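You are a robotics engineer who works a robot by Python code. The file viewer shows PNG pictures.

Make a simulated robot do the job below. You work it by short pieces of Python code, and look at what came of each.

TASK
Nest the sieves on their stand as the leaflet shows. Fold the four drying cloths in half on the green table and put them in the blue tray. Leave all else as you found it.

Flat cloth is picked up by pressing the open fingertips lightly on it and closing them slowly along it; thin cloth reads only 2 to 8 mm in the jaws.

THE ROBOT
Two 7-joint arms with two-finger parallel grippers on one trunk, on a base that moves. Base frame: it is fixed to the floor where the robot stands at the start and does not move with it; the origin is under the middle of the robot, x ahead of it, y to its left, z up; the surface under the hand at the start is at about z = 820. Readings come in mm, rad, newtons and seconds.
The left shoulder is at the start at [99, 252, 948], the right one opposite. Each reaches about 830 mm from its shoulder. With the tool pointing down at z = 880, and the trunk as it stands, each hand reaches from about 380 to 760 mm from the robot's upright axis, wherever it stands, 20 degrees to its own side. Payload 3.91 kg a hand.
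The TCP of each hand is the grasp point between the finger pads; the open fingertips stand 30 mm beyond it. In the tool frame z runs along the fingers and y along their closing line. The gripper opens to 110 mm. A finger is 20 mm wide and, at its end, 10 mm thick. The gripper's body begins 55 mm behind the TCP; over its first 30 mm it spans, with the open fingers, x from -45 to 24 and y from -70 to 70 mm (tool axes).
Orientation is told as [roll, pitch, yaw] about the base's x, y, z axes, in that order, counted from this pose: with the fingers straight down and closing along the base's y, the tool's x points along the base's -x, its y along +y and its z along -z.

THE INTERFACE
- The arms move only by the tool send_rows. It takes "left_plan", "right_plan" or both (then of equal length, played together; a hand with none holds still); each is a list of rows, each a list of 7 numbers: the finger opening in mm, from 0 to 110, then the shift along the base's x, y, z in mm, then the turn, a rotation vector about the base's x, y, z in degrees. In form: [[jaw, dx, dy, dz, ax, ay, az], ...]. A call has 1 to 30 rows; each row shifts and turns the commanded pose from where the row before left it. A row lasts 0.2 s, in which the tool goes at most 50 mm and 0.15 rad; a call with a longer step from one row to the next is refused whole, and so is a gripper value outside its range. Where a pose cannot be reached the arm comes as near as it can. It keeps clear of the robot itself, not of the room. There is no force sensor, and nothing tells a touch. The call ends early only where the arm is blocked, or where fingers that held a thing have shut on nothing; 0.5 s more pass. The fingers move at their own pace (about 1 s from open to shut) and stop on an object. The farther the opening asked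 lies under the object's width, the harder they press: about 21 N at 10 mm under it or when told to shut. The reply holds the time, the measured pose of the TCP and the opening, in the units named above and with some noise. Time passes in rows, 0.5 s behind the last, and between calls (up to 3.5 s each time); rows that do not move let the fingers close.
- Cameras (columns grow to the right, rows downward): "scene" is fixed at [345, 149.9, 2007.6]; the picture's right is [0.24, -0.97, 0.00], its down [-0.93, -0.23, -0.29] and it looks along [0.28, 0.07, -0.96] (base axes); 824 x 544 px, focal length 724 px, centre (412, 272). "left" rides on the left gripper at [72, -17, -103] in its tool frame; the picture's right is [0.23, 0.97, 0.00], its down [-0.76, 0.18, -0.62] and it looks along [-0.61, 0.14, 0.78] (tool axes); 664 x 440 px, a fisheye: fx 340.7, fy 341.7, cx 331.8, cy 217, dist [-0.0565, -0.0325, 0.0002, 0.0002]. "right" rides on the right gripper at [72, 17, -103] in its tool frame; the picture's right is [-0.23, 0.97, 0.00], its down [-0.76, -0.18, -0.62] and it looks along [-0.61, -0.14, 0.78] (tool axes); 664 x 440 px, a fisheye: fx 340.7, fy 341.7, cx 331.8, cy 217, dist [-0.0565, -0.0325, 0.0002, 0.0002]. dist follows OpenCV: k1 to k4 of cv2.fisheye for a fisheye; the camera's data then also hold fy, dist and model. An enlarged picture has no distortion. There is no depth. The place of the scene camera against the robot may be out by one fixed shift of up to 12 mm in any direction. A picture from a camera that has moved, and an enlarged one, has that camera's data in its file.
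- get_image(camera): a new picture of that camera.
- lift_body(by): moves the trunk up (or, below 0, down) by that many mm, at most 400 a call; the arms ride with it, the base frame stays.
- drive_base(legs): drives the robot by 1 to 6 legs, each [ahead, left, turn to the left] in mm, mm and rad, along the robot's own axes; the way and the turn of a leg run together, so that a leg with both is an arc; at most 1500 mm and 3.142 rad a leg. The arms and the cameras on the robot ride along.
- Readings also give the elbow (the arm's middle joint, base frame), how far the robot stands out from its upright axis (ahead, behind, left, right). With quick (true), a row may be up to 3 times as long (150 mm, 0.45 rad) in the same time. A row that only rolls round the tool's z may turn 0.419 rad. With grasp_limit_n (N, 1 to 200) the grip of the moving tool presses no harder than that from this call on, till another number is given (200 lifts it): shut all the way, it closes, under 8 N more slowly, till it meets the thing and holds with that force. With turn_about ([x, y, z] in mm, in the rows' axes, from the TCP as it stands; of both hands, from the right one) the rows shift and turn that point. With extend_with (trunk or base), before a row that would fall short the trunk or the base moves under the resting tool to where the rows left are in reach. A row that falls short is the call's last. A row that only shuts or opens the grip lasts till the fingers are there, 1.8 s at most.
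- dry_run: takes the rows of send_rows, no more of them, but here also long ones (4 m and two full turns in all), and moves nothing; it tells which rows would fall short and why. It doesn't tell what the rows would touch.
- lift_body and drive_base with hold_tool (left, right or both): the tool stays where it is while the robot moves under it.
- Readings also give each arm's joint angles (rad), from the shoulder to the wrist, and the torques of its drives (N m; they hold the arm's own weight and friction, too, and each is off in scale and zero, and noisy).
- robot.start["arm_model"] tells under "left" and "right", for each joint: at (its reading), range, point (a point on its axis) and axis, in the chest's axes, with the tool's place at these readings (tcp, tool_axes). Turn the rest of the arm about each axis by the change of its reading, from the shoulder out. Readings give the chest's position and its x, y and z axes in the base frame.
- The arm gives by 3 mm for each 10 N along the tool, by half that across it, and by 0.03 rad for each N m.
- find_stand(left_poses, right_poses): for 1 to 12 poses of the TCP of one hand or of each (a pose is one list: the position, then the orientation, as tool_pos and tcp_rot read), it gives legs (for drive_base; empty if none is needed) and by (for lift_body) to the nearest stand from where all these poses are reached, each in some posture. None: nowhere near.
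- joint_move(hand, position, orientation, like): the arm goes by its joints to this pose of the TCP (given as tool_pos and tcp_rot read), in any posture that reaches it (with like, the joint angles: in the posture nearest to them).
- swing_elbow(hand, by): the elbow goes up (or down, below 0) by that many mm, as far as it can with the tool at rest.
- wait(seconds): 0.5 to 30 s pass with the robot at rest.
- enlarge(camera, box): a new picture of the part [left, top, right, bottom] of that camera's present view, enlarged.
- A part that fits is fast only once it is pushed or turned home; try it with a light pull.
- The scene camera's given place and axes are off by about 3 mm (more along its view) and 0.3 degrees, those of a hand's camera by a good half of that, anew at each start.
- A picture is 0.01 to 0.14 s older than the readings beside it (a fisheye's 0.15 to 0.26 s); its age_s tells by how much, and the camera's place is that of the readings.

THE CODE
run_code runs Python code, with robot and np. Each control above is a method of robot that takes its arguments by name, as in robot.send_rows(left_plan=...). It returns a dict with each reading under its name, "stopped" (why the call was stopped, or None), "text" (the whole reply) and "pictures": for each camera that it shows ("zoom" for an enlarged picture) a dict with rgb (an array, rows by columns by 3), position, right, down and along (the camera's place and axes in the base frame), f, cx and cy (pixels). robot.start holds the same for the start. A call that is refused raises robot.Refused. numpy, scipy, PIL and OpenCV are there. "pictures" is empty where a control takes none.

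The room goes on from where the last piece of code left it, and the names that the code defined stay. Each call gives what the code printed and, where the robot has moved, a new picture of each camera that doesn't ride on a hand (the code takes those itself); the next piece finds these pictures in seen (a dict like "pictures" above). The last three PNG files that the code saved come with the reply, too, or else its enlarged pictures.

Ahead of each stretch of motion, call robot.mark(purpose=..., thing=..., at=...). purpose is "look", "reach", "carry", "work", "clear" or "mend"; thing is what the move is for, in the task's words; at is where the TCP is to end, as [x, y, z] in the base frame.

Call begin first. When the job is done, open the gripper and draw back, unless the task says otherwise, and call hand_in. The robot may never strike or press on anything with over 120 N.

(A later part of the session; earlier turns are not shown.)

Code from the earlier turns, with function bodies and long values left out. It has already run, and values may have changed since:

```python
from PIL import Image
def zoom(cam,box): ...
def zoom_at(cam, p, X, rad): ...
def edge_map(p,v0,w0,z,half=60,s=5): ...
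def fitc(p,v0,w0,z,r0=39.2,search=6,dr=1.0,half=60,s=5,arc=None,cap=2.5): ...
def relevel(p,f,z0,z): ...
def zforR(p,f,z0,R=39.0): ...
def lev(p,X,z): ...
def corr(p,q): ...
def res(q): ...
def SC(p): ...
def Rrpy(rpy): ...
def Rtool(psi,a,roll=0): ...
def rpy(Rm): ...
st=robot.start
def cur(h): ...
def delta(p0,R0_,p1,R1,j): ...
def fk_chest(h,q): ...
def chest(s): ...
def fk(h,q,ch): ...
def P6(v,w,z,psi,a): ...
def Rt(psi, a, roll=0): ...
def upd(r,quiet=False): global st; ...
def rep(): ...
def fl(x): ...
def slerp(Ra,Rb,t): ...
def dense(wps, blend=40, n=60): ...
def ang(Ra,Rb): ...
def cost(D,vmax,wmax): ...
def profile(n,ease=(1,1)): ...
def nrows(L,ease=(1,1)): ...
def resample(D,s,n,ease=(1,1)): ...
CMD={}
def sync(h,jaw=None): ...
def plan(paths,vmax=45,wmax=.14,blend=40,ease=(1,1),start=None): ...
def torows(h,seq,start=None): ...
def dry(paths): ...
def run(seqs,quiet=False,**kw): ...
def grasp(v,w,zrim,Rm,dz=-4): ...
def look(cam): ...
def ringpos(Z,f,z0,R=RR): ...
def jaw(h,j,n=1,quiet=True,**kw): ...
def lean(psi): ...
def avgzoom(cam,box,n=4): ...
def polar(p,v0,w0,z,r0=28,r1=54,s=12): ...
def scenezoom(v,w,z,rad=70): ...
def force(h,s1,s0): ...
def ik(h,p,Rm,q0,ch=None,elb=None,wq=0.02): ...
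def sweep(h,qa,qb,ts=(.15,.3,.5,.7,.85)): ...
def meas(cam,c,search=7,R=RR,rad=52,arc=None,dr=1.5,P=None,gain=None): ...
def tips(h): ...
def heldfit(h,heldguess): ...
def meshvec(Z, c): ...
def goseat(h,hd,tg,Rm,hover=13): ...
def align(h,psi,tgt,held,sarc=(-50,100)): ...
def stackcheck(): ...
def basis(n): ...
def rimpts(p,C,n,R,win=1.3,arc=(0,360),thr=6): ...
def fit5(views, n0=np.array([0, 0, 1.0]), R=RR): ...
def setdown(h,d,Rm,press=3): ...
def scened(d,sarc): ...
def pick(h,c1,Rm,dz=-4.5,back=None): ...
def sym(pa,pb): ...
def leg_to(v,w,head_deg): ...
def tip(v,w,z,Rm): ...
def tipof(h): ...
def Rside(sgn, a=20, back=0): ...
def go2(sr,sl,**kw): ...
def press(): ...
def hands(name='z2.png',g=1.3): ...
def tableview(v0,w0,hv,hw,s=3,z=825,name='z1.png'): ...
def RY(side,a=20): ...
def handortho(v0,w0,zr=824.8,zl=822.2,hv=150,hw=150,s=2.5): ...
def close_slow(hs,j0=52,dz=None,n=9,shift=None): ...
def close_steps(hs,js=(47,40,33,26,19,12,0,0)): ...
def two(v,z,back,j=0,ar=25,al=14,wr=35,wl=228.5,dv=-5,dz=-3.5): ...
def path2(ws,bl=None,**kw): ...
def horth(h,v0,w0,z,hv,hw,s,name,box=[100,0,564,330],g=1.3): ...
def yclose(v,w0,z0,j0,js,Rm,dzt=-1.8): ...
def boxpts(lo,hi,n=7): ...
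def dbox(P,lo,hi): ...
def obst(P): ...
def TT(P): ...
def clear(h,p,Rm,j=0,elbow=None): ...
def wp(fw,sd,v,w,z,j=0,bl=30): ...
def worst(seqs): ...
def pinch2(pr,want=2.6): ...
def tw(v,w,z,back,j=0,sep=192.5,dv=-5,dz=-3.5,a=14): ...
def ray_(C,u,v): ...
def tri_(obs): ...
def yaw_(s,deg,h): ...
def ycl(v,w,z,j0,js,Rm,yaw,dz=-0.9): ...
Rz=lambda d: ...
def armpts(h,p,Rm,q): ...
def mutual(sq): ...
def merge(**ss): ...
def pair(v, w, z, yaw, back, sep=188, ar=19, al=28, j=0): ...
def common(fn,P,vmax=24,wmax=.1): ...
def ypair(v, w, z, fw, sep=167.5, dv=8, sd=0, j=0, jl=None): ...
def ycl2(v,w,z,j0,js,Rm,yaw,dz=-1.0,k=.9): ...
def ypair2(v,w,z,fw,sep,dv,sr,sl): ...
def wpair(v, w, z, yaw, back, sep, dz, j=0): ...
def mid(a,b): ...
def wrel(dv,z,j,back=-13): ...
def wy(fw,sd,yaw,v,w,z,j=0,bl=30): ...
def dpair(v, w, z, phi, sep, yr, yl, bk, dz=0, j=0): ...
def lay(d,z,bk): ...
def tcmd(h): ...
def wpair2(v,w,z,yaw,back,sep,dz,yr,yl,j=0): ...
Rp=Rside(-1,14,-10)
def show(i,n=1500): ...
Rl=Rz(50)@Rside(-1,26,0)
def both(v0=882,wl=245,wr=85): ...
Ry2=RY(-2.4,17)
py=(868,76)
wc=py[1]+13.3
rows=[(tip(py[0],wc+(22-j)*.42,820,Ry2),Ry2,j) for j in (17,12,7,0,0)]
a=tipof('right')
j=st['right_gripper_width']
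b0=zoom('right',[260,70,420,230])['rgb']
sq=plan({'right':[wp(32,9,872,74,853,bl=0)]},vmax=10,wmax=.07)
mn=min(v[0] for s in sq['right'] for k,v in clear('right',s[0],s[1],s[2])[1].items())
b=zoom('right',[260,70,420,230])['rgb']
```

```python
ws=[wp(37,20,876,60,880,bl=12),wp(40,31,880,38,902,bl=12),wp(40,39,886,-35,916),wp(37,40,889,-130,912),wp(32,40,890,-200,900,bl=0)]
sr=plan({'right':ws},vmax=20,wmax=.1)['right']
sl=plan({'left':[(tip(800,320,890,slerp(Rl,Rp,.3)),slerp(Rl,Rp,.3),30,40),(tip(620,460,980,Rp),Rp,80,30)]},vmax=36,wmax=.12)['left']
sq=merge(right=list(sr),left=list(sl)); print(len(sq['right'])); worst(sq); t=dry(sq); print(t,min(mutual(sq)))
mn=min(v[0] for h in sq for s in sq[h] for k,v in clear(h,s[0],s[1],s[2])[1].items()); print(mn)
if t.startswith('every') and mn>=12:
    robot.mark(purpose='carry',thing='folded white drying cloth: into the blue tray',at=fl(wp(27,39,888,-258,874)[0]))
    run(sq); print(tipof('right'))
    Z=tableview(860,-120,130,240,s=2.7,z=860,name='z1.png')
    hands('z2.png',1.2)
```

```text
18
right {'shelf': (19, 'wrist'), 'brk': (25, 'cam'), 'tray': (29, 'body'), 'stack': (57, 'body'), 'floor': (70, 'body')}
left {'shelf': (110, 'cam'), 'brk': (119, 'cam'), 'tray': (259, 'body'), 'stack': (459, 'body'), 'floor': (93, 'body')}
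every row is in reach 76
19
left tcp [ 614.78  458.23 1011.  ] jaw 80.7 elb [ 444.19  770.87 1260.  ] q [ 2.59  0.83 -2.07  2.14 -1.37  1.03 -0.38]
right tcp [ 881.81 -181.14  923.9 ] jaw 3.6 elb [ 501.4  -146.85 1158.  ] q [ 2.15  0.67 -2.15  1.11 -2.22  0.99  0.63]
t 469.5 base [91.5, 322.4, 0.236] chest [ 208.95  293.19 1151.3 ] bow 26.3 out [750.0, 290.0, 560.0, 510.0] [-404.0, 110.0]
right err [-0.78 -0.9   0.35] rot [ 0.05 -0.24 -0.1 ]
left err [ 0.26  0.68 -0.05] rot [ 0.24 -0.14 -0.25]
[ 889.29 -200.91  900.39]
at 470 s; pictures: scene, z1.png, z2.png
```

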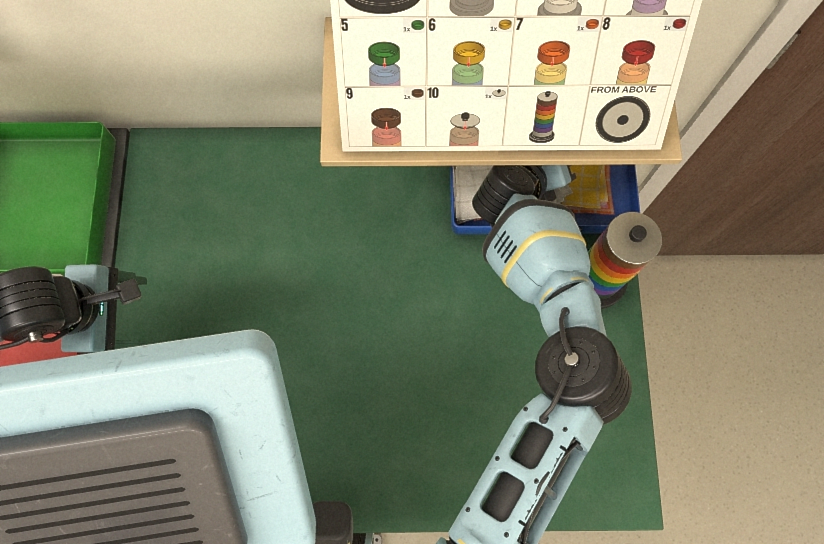

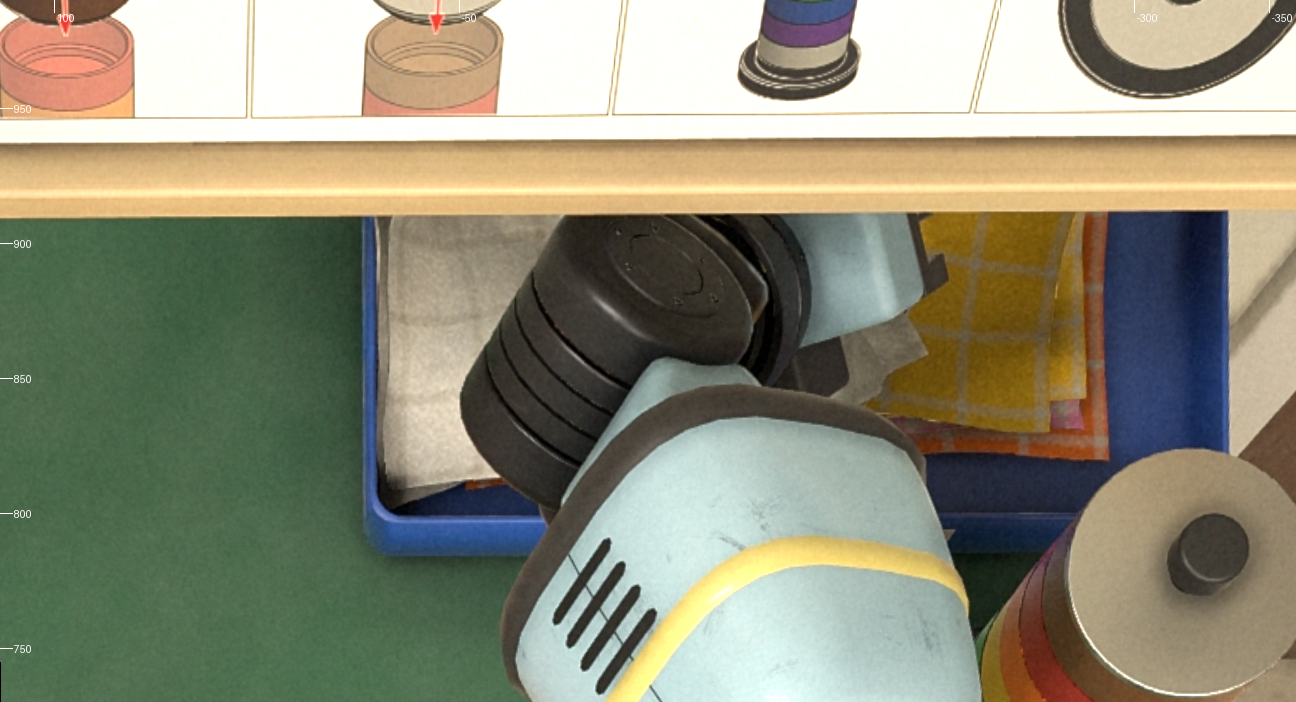

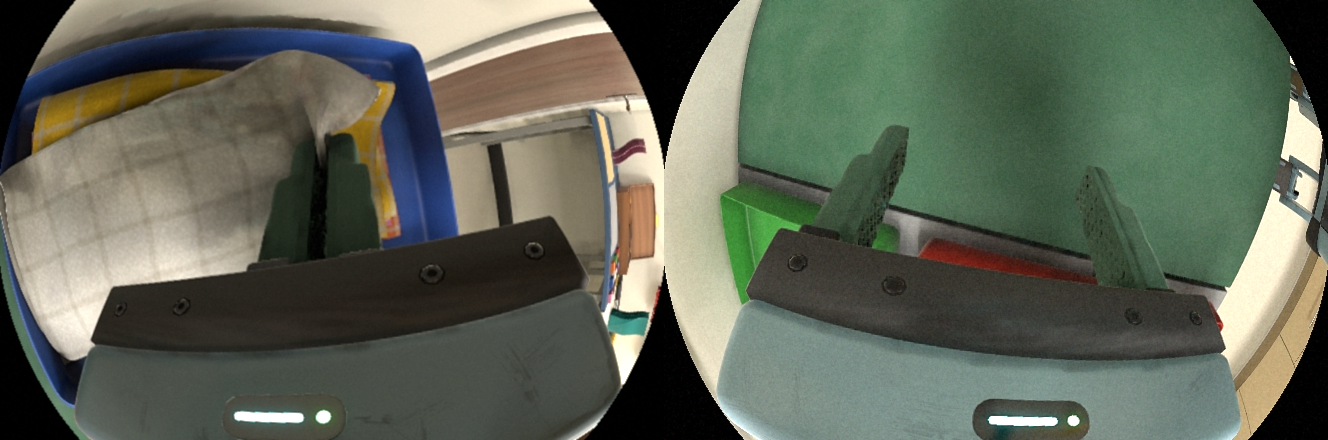

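```python
ws=[wp(29,40,895,-238,892,bl=10),wp(27,39,897,-256,872,bl=0)]
sq=plan({'right':ws},vmax=14,wmax=.08); worst(sq); t=dry(sq); print(t)
mn=min(v[0] for h in sq for s in sq[h] for k,v in clear(h,s[0],s[1],s[2])[1].items()); print(mn)
if t.startswith('every') and mn>=12:
    run(sq); print(tipof('right'))
    Z=tableview(860,-160,110,200,s=3.2,z=850,name='z1.png')
    Zr=horth('right',890,-170,850,110,175,3.6,'z2.png',box=[0,0,520,400],g=1.2)
```

```text
right {'shelf': (19, 'wrist'), 'brk': (57, 'body'), 'tray': (21, 'body'), 'stack': (31, 'fore'), 'floor': (48, 'body')}
every row is in reach
19
left tcp [ 614.78  458.23 1011.  ] jaw 80.7 elb [ 444.19  770.87 1260.  ] q [ 2.59  0.83 -2.07  2.14 -1.37  1.03 -0.38]
right tcp [ 891.81 -236.87  896.5 ] jaw 3.6 elb [ 513.27 -129.29 1126.  ] q [ 2.03  0.61 -2.1   0.78 -2.05  0.9   0.39]
t 471.4 base [91.5, 322.4, 0.236] chest [ 208.95  293.19 1151.3 ] bow 26.3 out [770.0, 290.0, 560.0, 550.0] [-404.0, 110.0]
right err [-0.48 -0.55  0.2 ] rot [-0.28 -0.2  -0.09]
[ 896.54 -256.69  872.32]
at 471 s; pictures: scene, z1.png, z2.png
```

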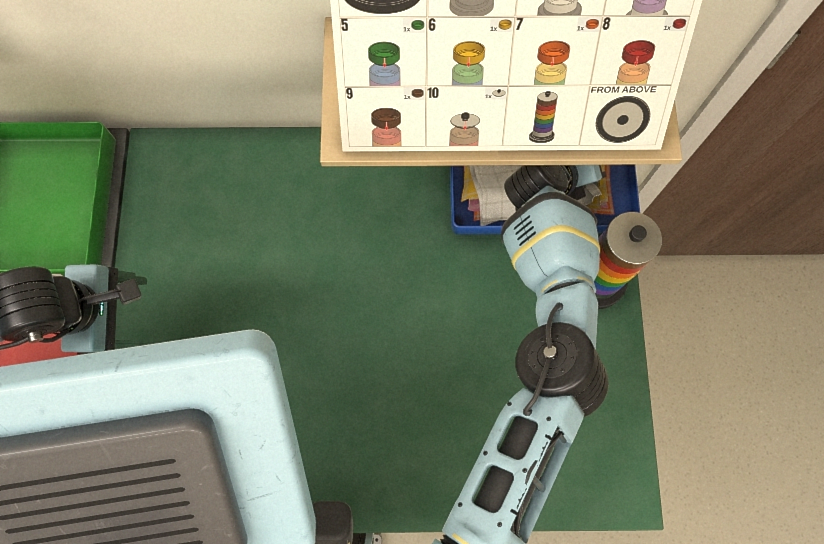

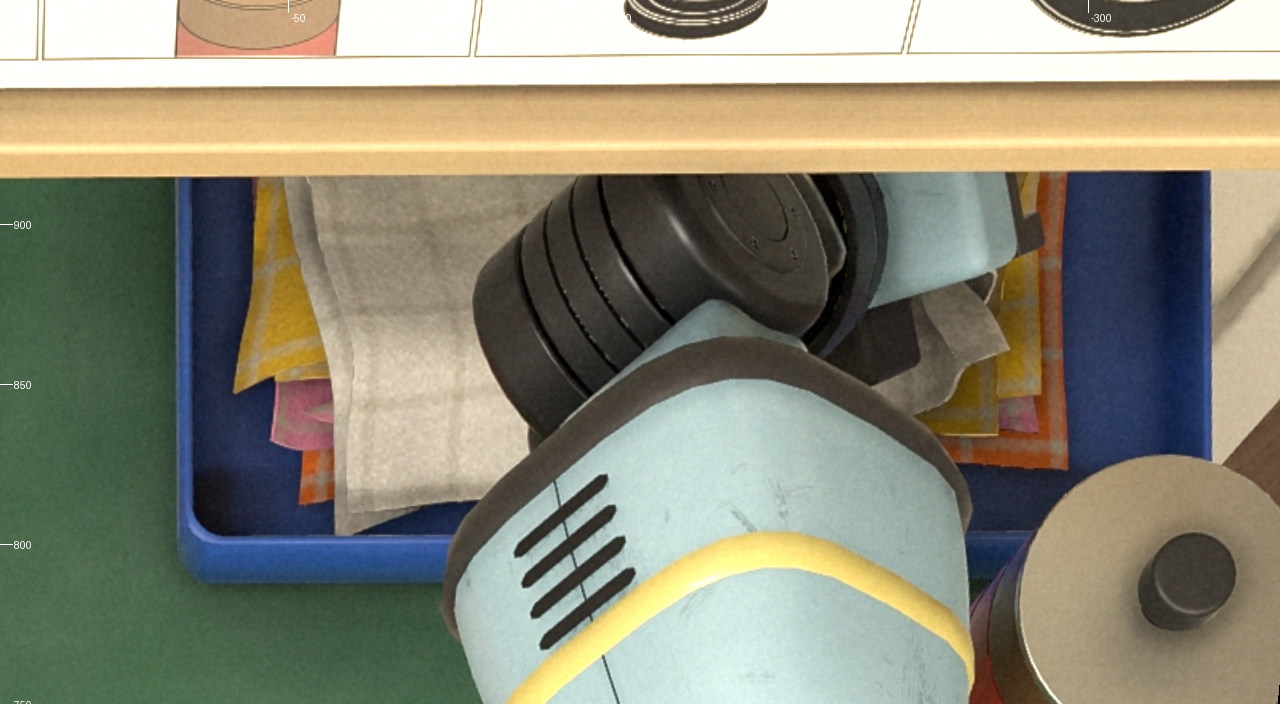

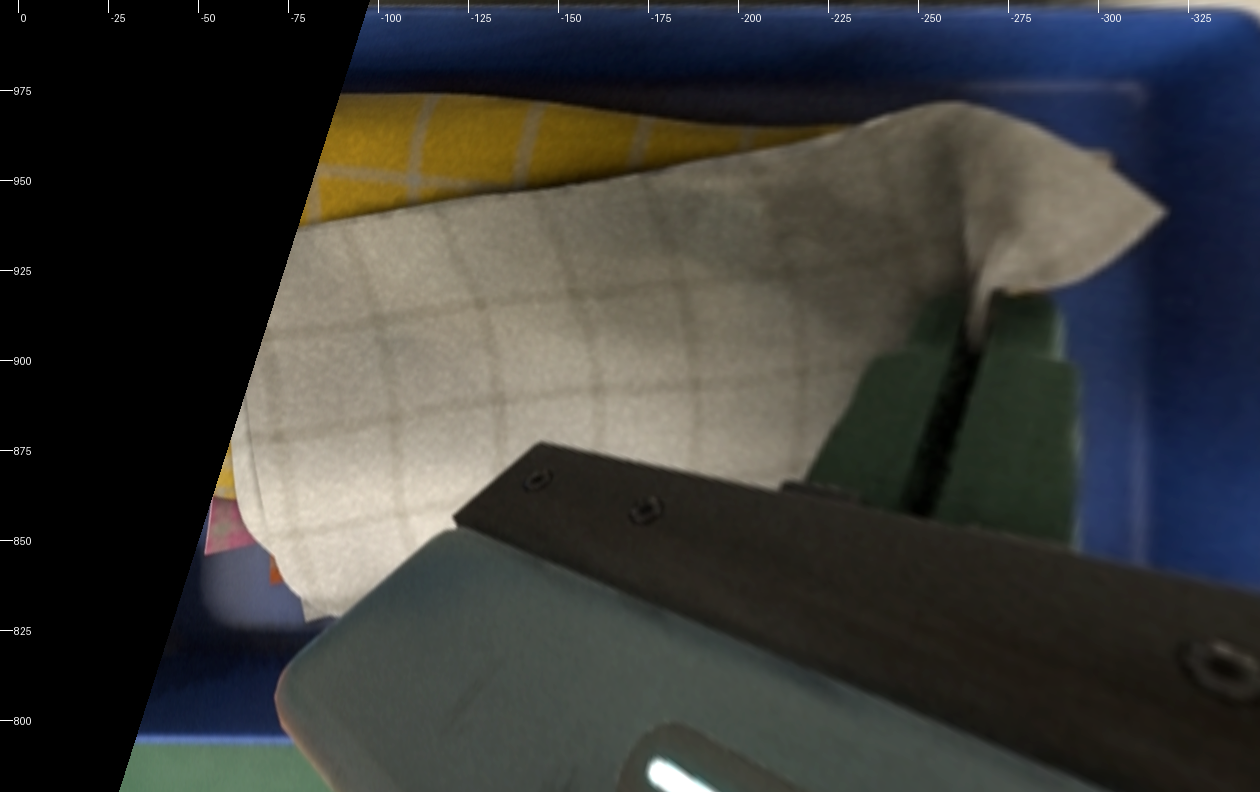

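```python
p0,R0,_=CMD['right']
a=wp(27,39,897,-257,868)
sr=plan({'right':[wp(31,38,897,-245,892,32,0)]},vmax=14,wmax=.08,start={'right':(a[0],a[1],32)})['right']
sq={'right':[(a[0],a[1],14),(a[0],a[1],26),(a[0],a[1],32)]+list(sr)}; worst(sq); t=dry(sq); print(t)
mn=min(v[0] for h in sq for s in sq[h] for k,v in clear(h,s[0],s[1],s[2])[1].items()); print(mn)
if t.startswith('every') and mn>=12:
    robot.mark(purpose='clear',thing='folded white drying cloth: let go',at=fl(sq['right'][-1][0]))
    run(sq); print(tipof('right'))
    Z=tableview(860,-160,110,200,s=3.2,z=850,name='z1.png')
    b=zoom('right',[120,10,480,290])['rgb']; Image.fromarray(np.clip(b*1.4,0,255).astype(np.uint8)).save('z2.png')
```

```text
right {'shelf': (20, 'wrist'), 'brk': (53, 'body'), 'tray': (19, 'body'), 'stack': (30, 'fore'), 'floor': (44, 'body')}
every row is in reach
19
left tcp [ 614.81  458.33 1011.  ] jaw 80.7 elb [ 443.46  772.08 1259.  ] q [ 2.6   0.83 -2.07  2.14 -1.37  1.04 -0.38]
right tcp [ 889.87 -225.99  916.4 ] jaw 31.6 elb [ 502.57 -145.9  1148.  ] q [ 2.12  0.67 -2.16  0.94 -2.08  0.88  0.47]
t 473.4 base [91.5, 322.4, 0.236] chest [ 209.7   293.31 1149.4 ] bow 26.5 out [760.0, 290.0, 560.0, 550.0] [-404.0, 110.0]
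right err [-0.25  0.01  0.08] rot [ 0.07  0.18 -0.35]
[ 896.57 -244.98  892.02]
at 473 s; pictures: scene, z1.png, z2.png
```

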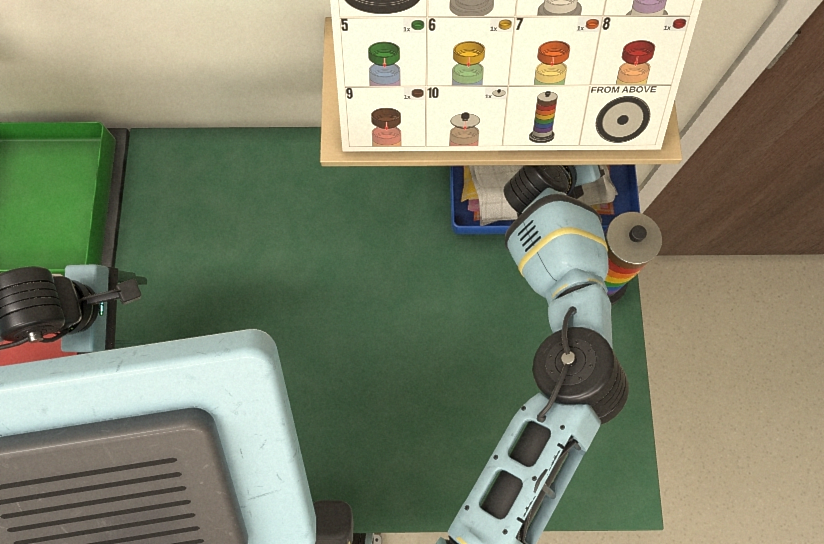

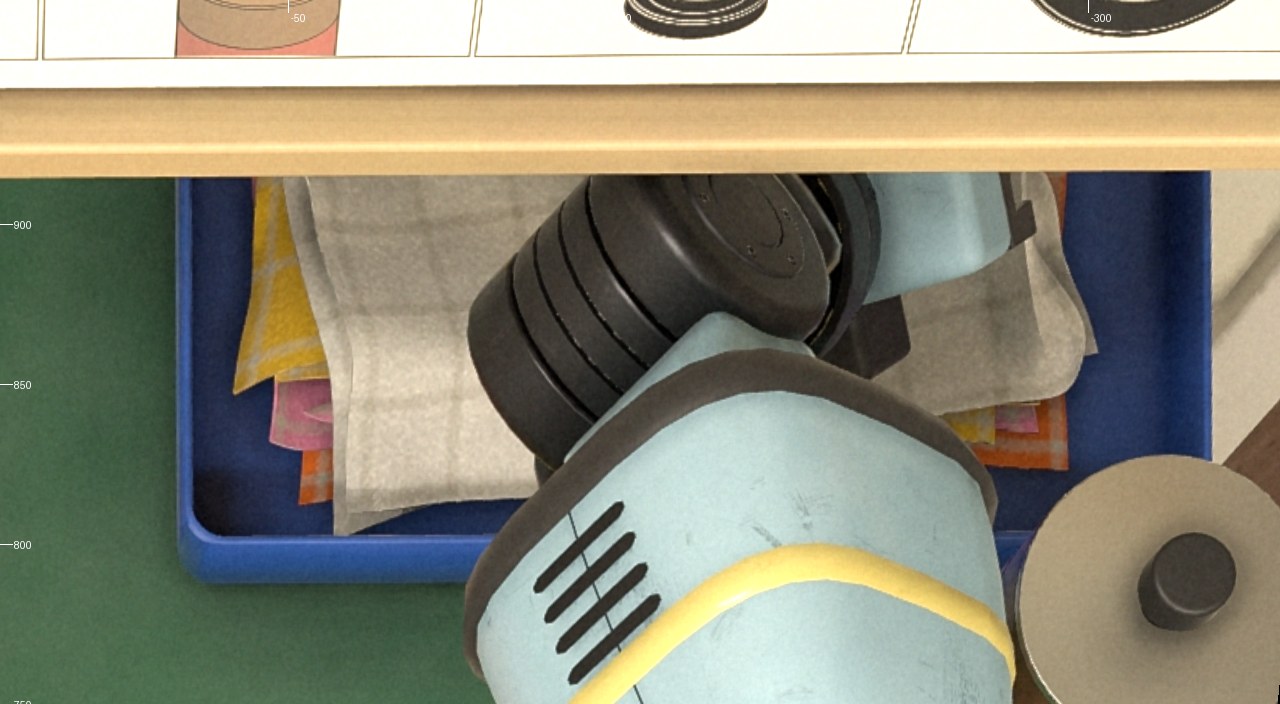

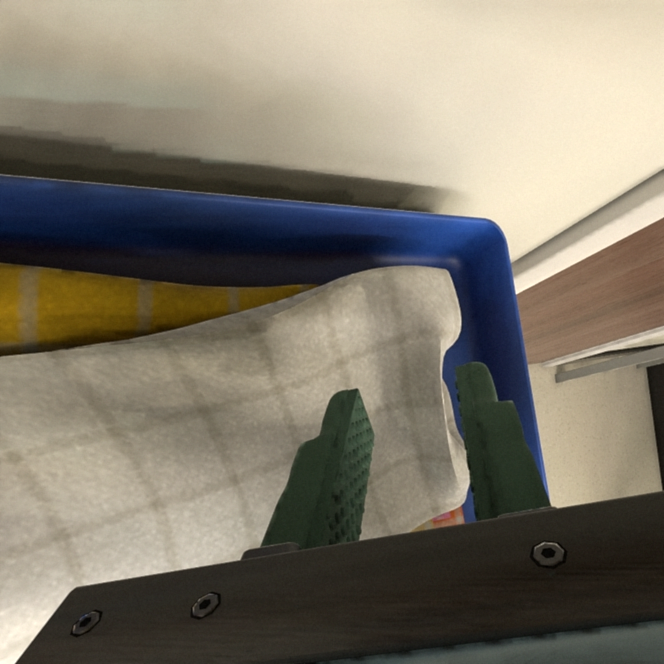

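```python
sq=plan({'right':[wp(38,36,885,-130,912,40,40),wp(40,28,845,-85,916,50,0)]},vmax=34,wmax=.12); worst(sq); t=dry(sq); print(t)
mn=min(v[0] for h in sq for s in sq[h] for k,v in clear(h,s[0],s[1],s[2])[1].items()); print(mn)
if t.startswith('every') and mn>=12:
    robot.mark(purpose='clear',thing='blue tray with the cloths',at=fl(wp(20,0,600,20,960)[0]))
    run(sq); print(tipof('right'))
    Z=tableview(860,-160,110,200,s=3.2,z=850,name='z1.png')
    Zr=horth('right',890,-170,850,110,175,3.6,'z2.png',box=[80,0,640,400],g=1.3)
    Image.fromarray(np.clip(look('right')['rgb']*1.3,0,255).astype(np.uint8)).save('z3.png')
```

```text
right {'shelf': (16, 'wrist'), 'brk': (57, 'body'), 'tray': (29, 'body'), 'stack': (38, 'fore'), 'floor': (68, 'body')}
every row is in reach
16
left tcp [ 614.61  457.96 1011.2 ] jaw 80.7 elb [ 444.21  771.79 1259.8 ] q [ 2.59  0.83 -2.07  2.14 -1.37  1.03 -0.38]
right tcp [833.14 -71.85 942.5 ] jaw 51.2 elb [ 479.4  -173.34 1182.1 ] q [ 2.25  0.77 -2.11  1.58 -2.32  1.08  0.97]
t 475.4 base [91.5, 322.4, 0.236] chest [ 208.93  293.09 1150.4 ] bow 26.3 out [700.0, 290.0, 560.0, 540.0] [-404.0, 110.0]
right err [-0.24 -0.65  0.53] rot [ 0.04 -0.   -0.28]
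[844.7  -85.69 916.53]
at 475 s; pictures: scene, z1.png, z2.png, z3.png
```

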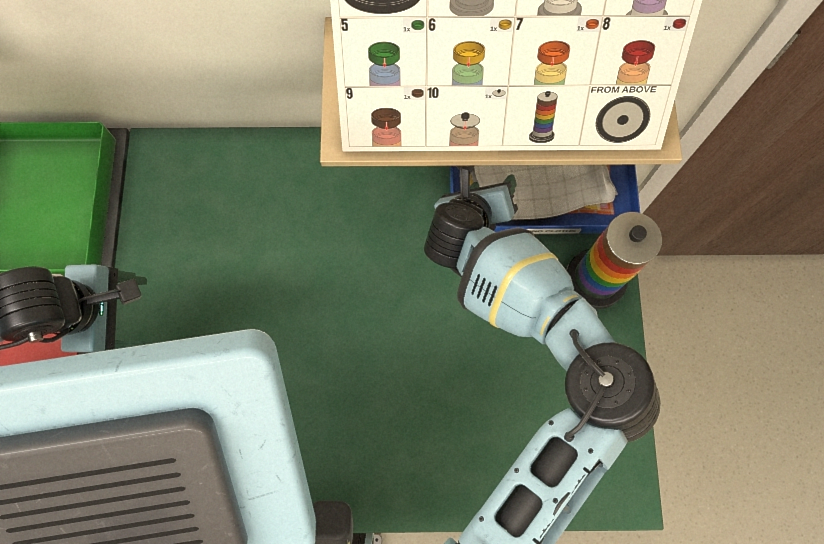

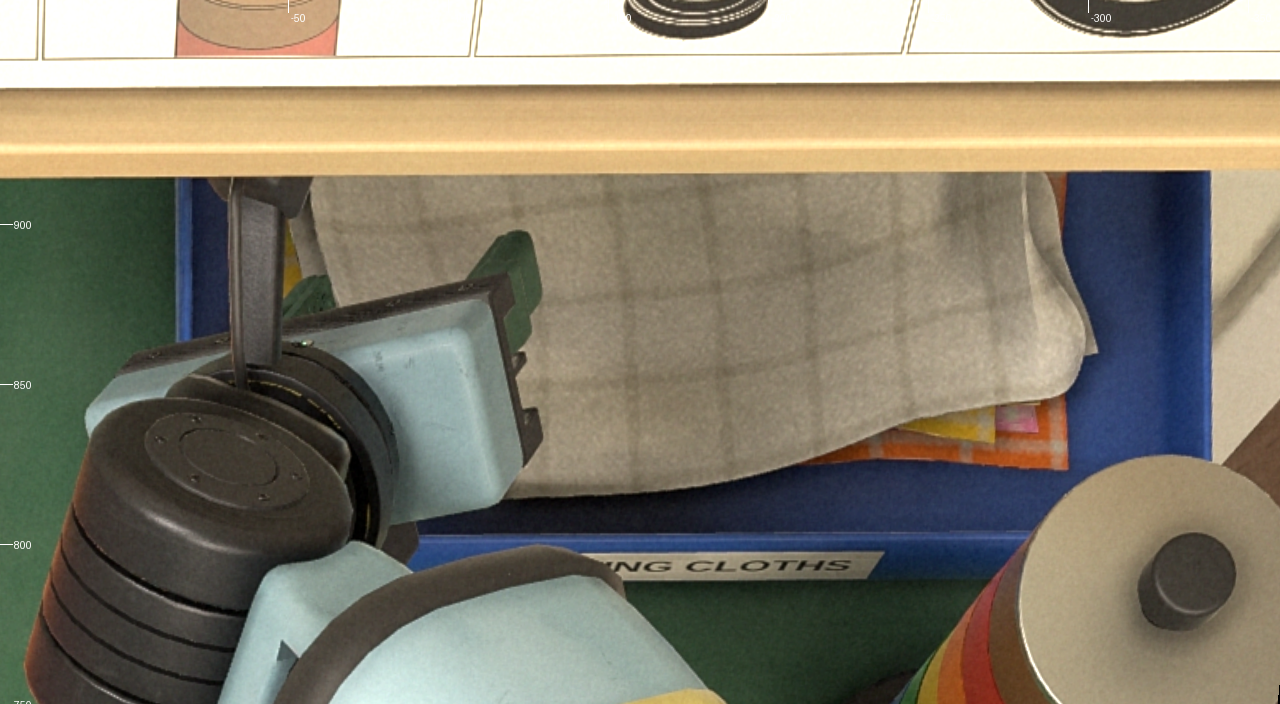

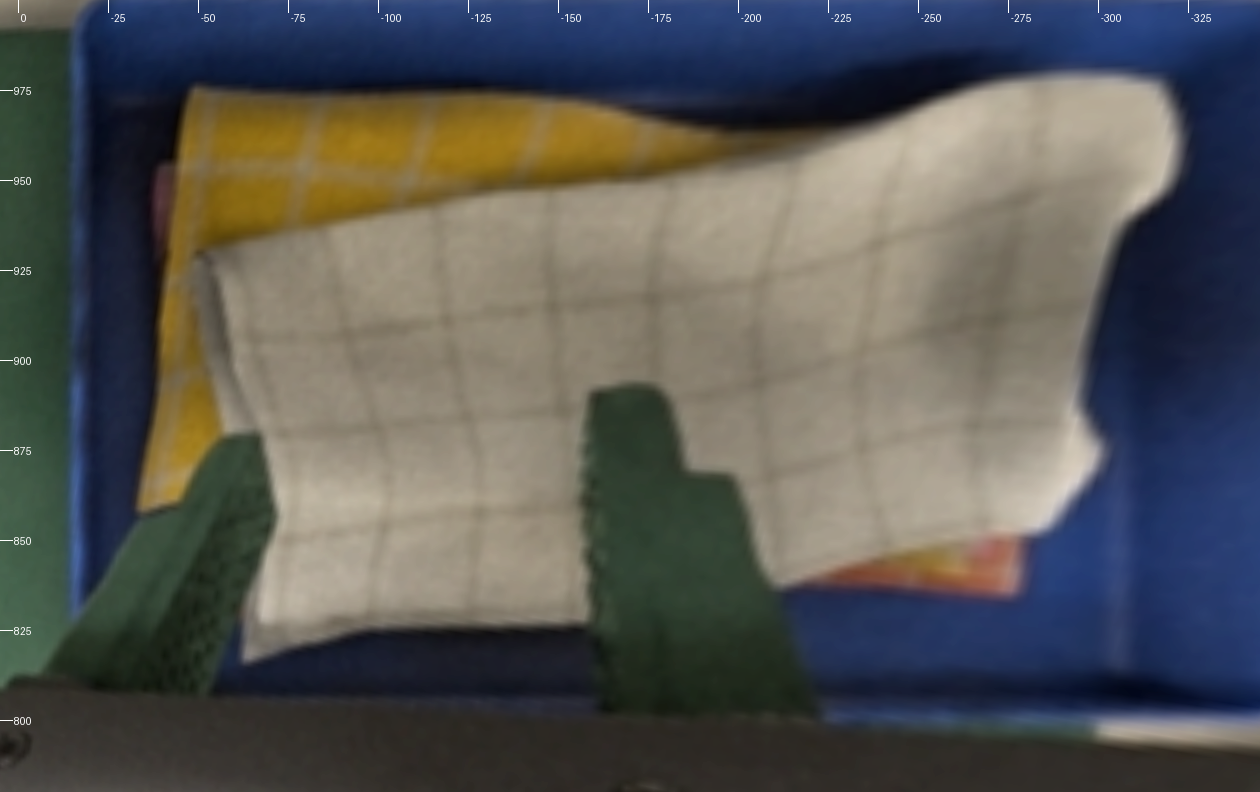

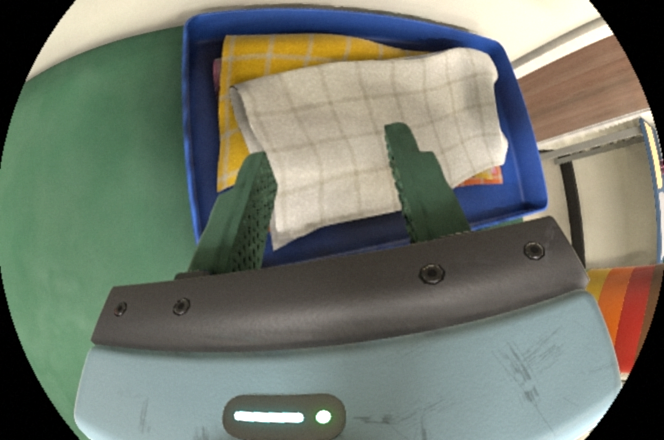

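```python
Za=zoom('right',[160,0,560,300]); Image.fromarray(np.clip(Za['rgb']*1.3,0,255).astype(np.uint8)).save('z3.png')
sq=plan({'right':[wp(35,15,765,-10,918,62,60),wp(24,4,650,30,945,75,40),wp(20,0,590,40,975,80,0)]},vmax=38,wmax=.12); worst(sq); t=dry(sq); print(t,min(mutual(sq)))
mn=min(v[0] for h in sq for s in sq[h] for k,v in clear(h,s[0],s[1],s[2])[1].items()); print(mn)
if t.startswith('every') and mn>=12:
    robot.mark(purpose='clear',thing='blue tray with the cloths',at=fl(sq['right'][-1][0]))
    run(sq); print(tipof('right'))
    c=zoom('scene',[430,140,690,320])['rgb']; Image.fromarray(np.clip(c*1.15,0,255).astype(np.uint8)).save('z1.png')
    hands('z2.png',1.2)
```

```text
right {'shelf': (14, 'cam'), 'brk': (128, 'cam'), 'tray': (32, 'fing'), 'stack': (105, 'body'), 'floor': (98, 'body')}
every row is in reach 274
14
left tcp [ 614.42  458.01 1011.3 ] jaw 80.7 elb [ 444.31  770.94 1261.  ] q [ 2.6   0.83 -2.08  2.14 -1.37  1.03 -0.38]
right tcp [ 588.93   39.07 1006.4 ] jaw 80.3 elb [ 393.75 -240.53 1208.2 ] q [ 2.45  1.08 -1.89  2.36 -1.73  1.37  1.28]
t 477.8 base [91.5, 322.4, 0.236] chest [ 208.68  292.95 1151.2 ] bow 26.3 out [510.0, 290.0, 550.0, 600.0] [-404.0, 110.0]
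right err [-0.21 -0.93 -0.21] rot [ 0.03 -0.11 -0.  ]
[589.86  39.07 974.79]
at 478 s; pictures: scene, z3.png, z1.png, z2.png
```

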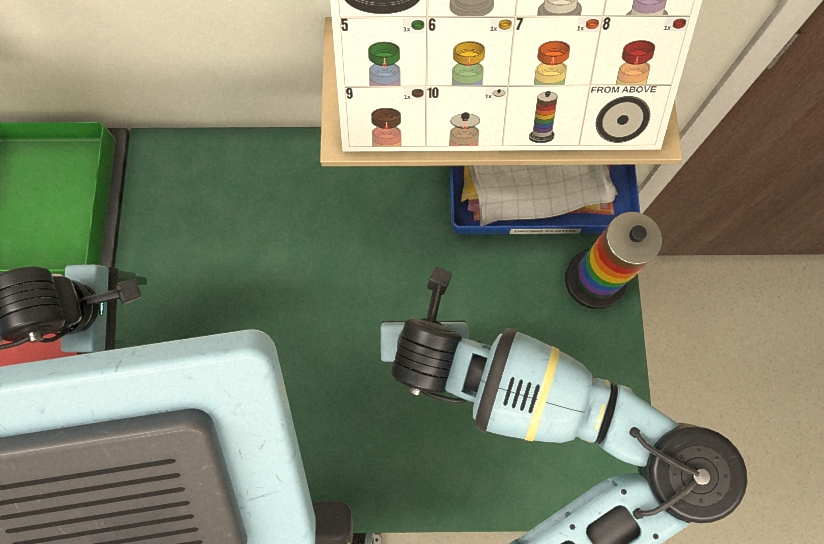

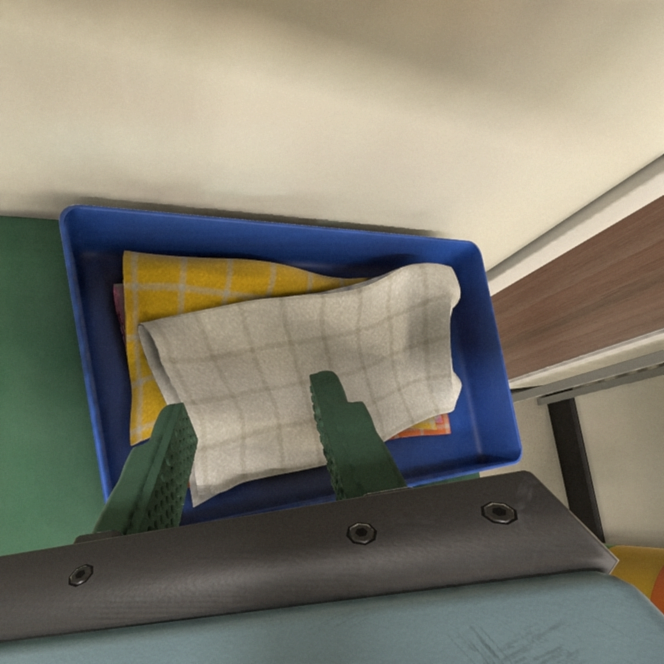

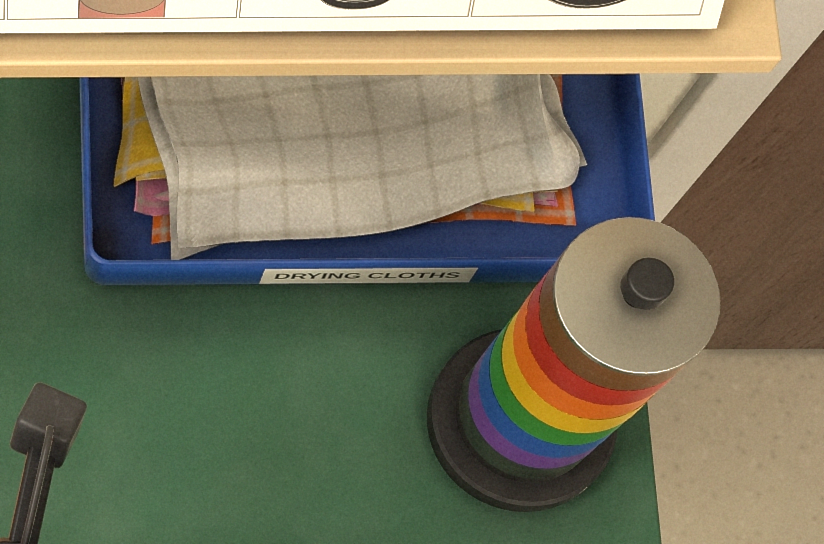

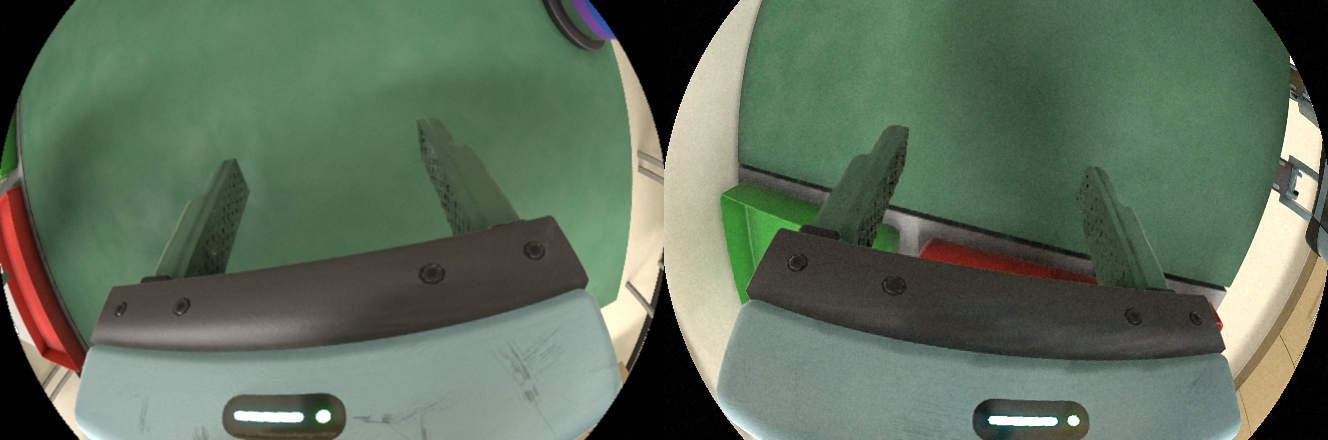

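```python
s0=robot.start['pictures']['scene']['rgb']; s1=look('scene')['rgb']
Image.fromarray(np.vstack([s0,s1]).astype(np.uint8)).save('z1.png')
a=zoom('scene',[325,0,705,160])['rgb']; Image.fromarray(a).save('z2.png')
b=zoom('scene',[545,200,685,315])['rgb']; Image.fromarray(np.clip(b*1.3,0,255).astype(np.uint8)).save('z3.png')
```

```text
at 478 s; pictures: z1.png, z2.png, z3.png
```

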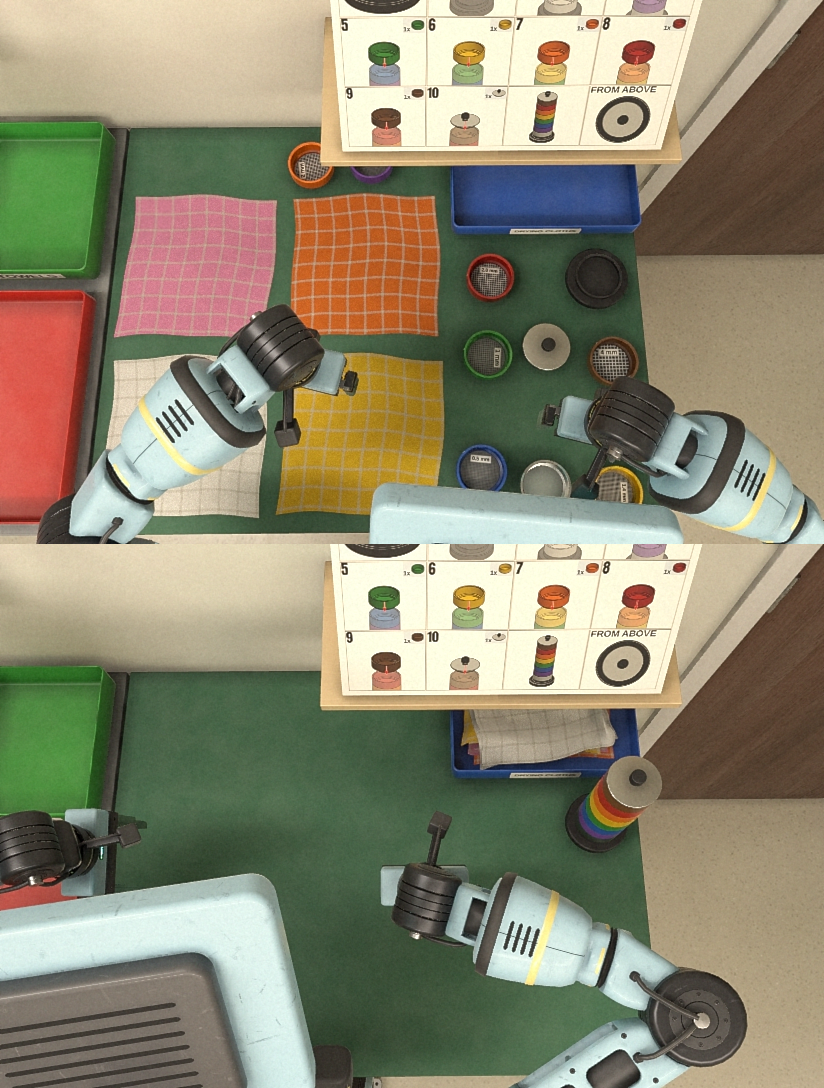

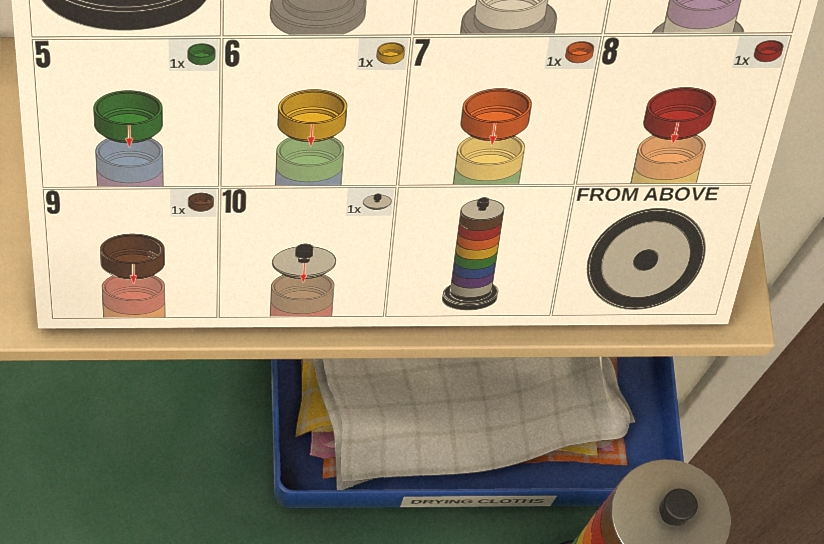

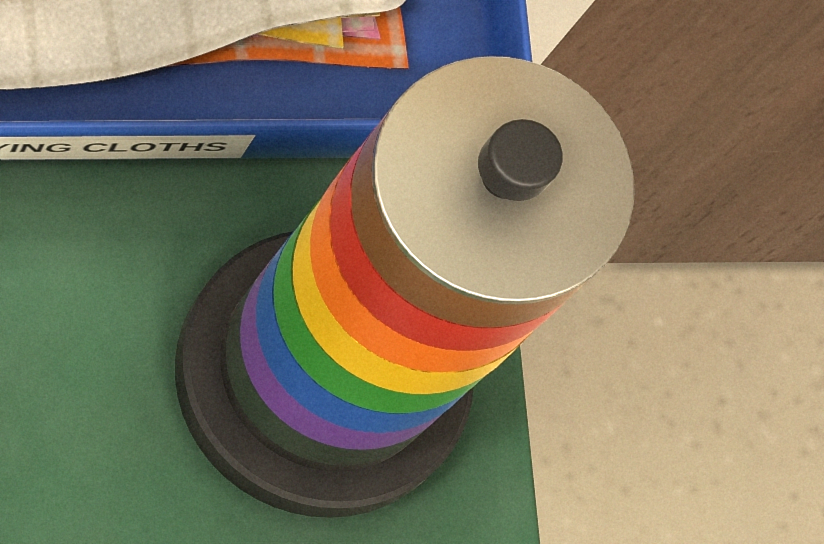

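Request:
hand_in()

```text
Handed in.
```

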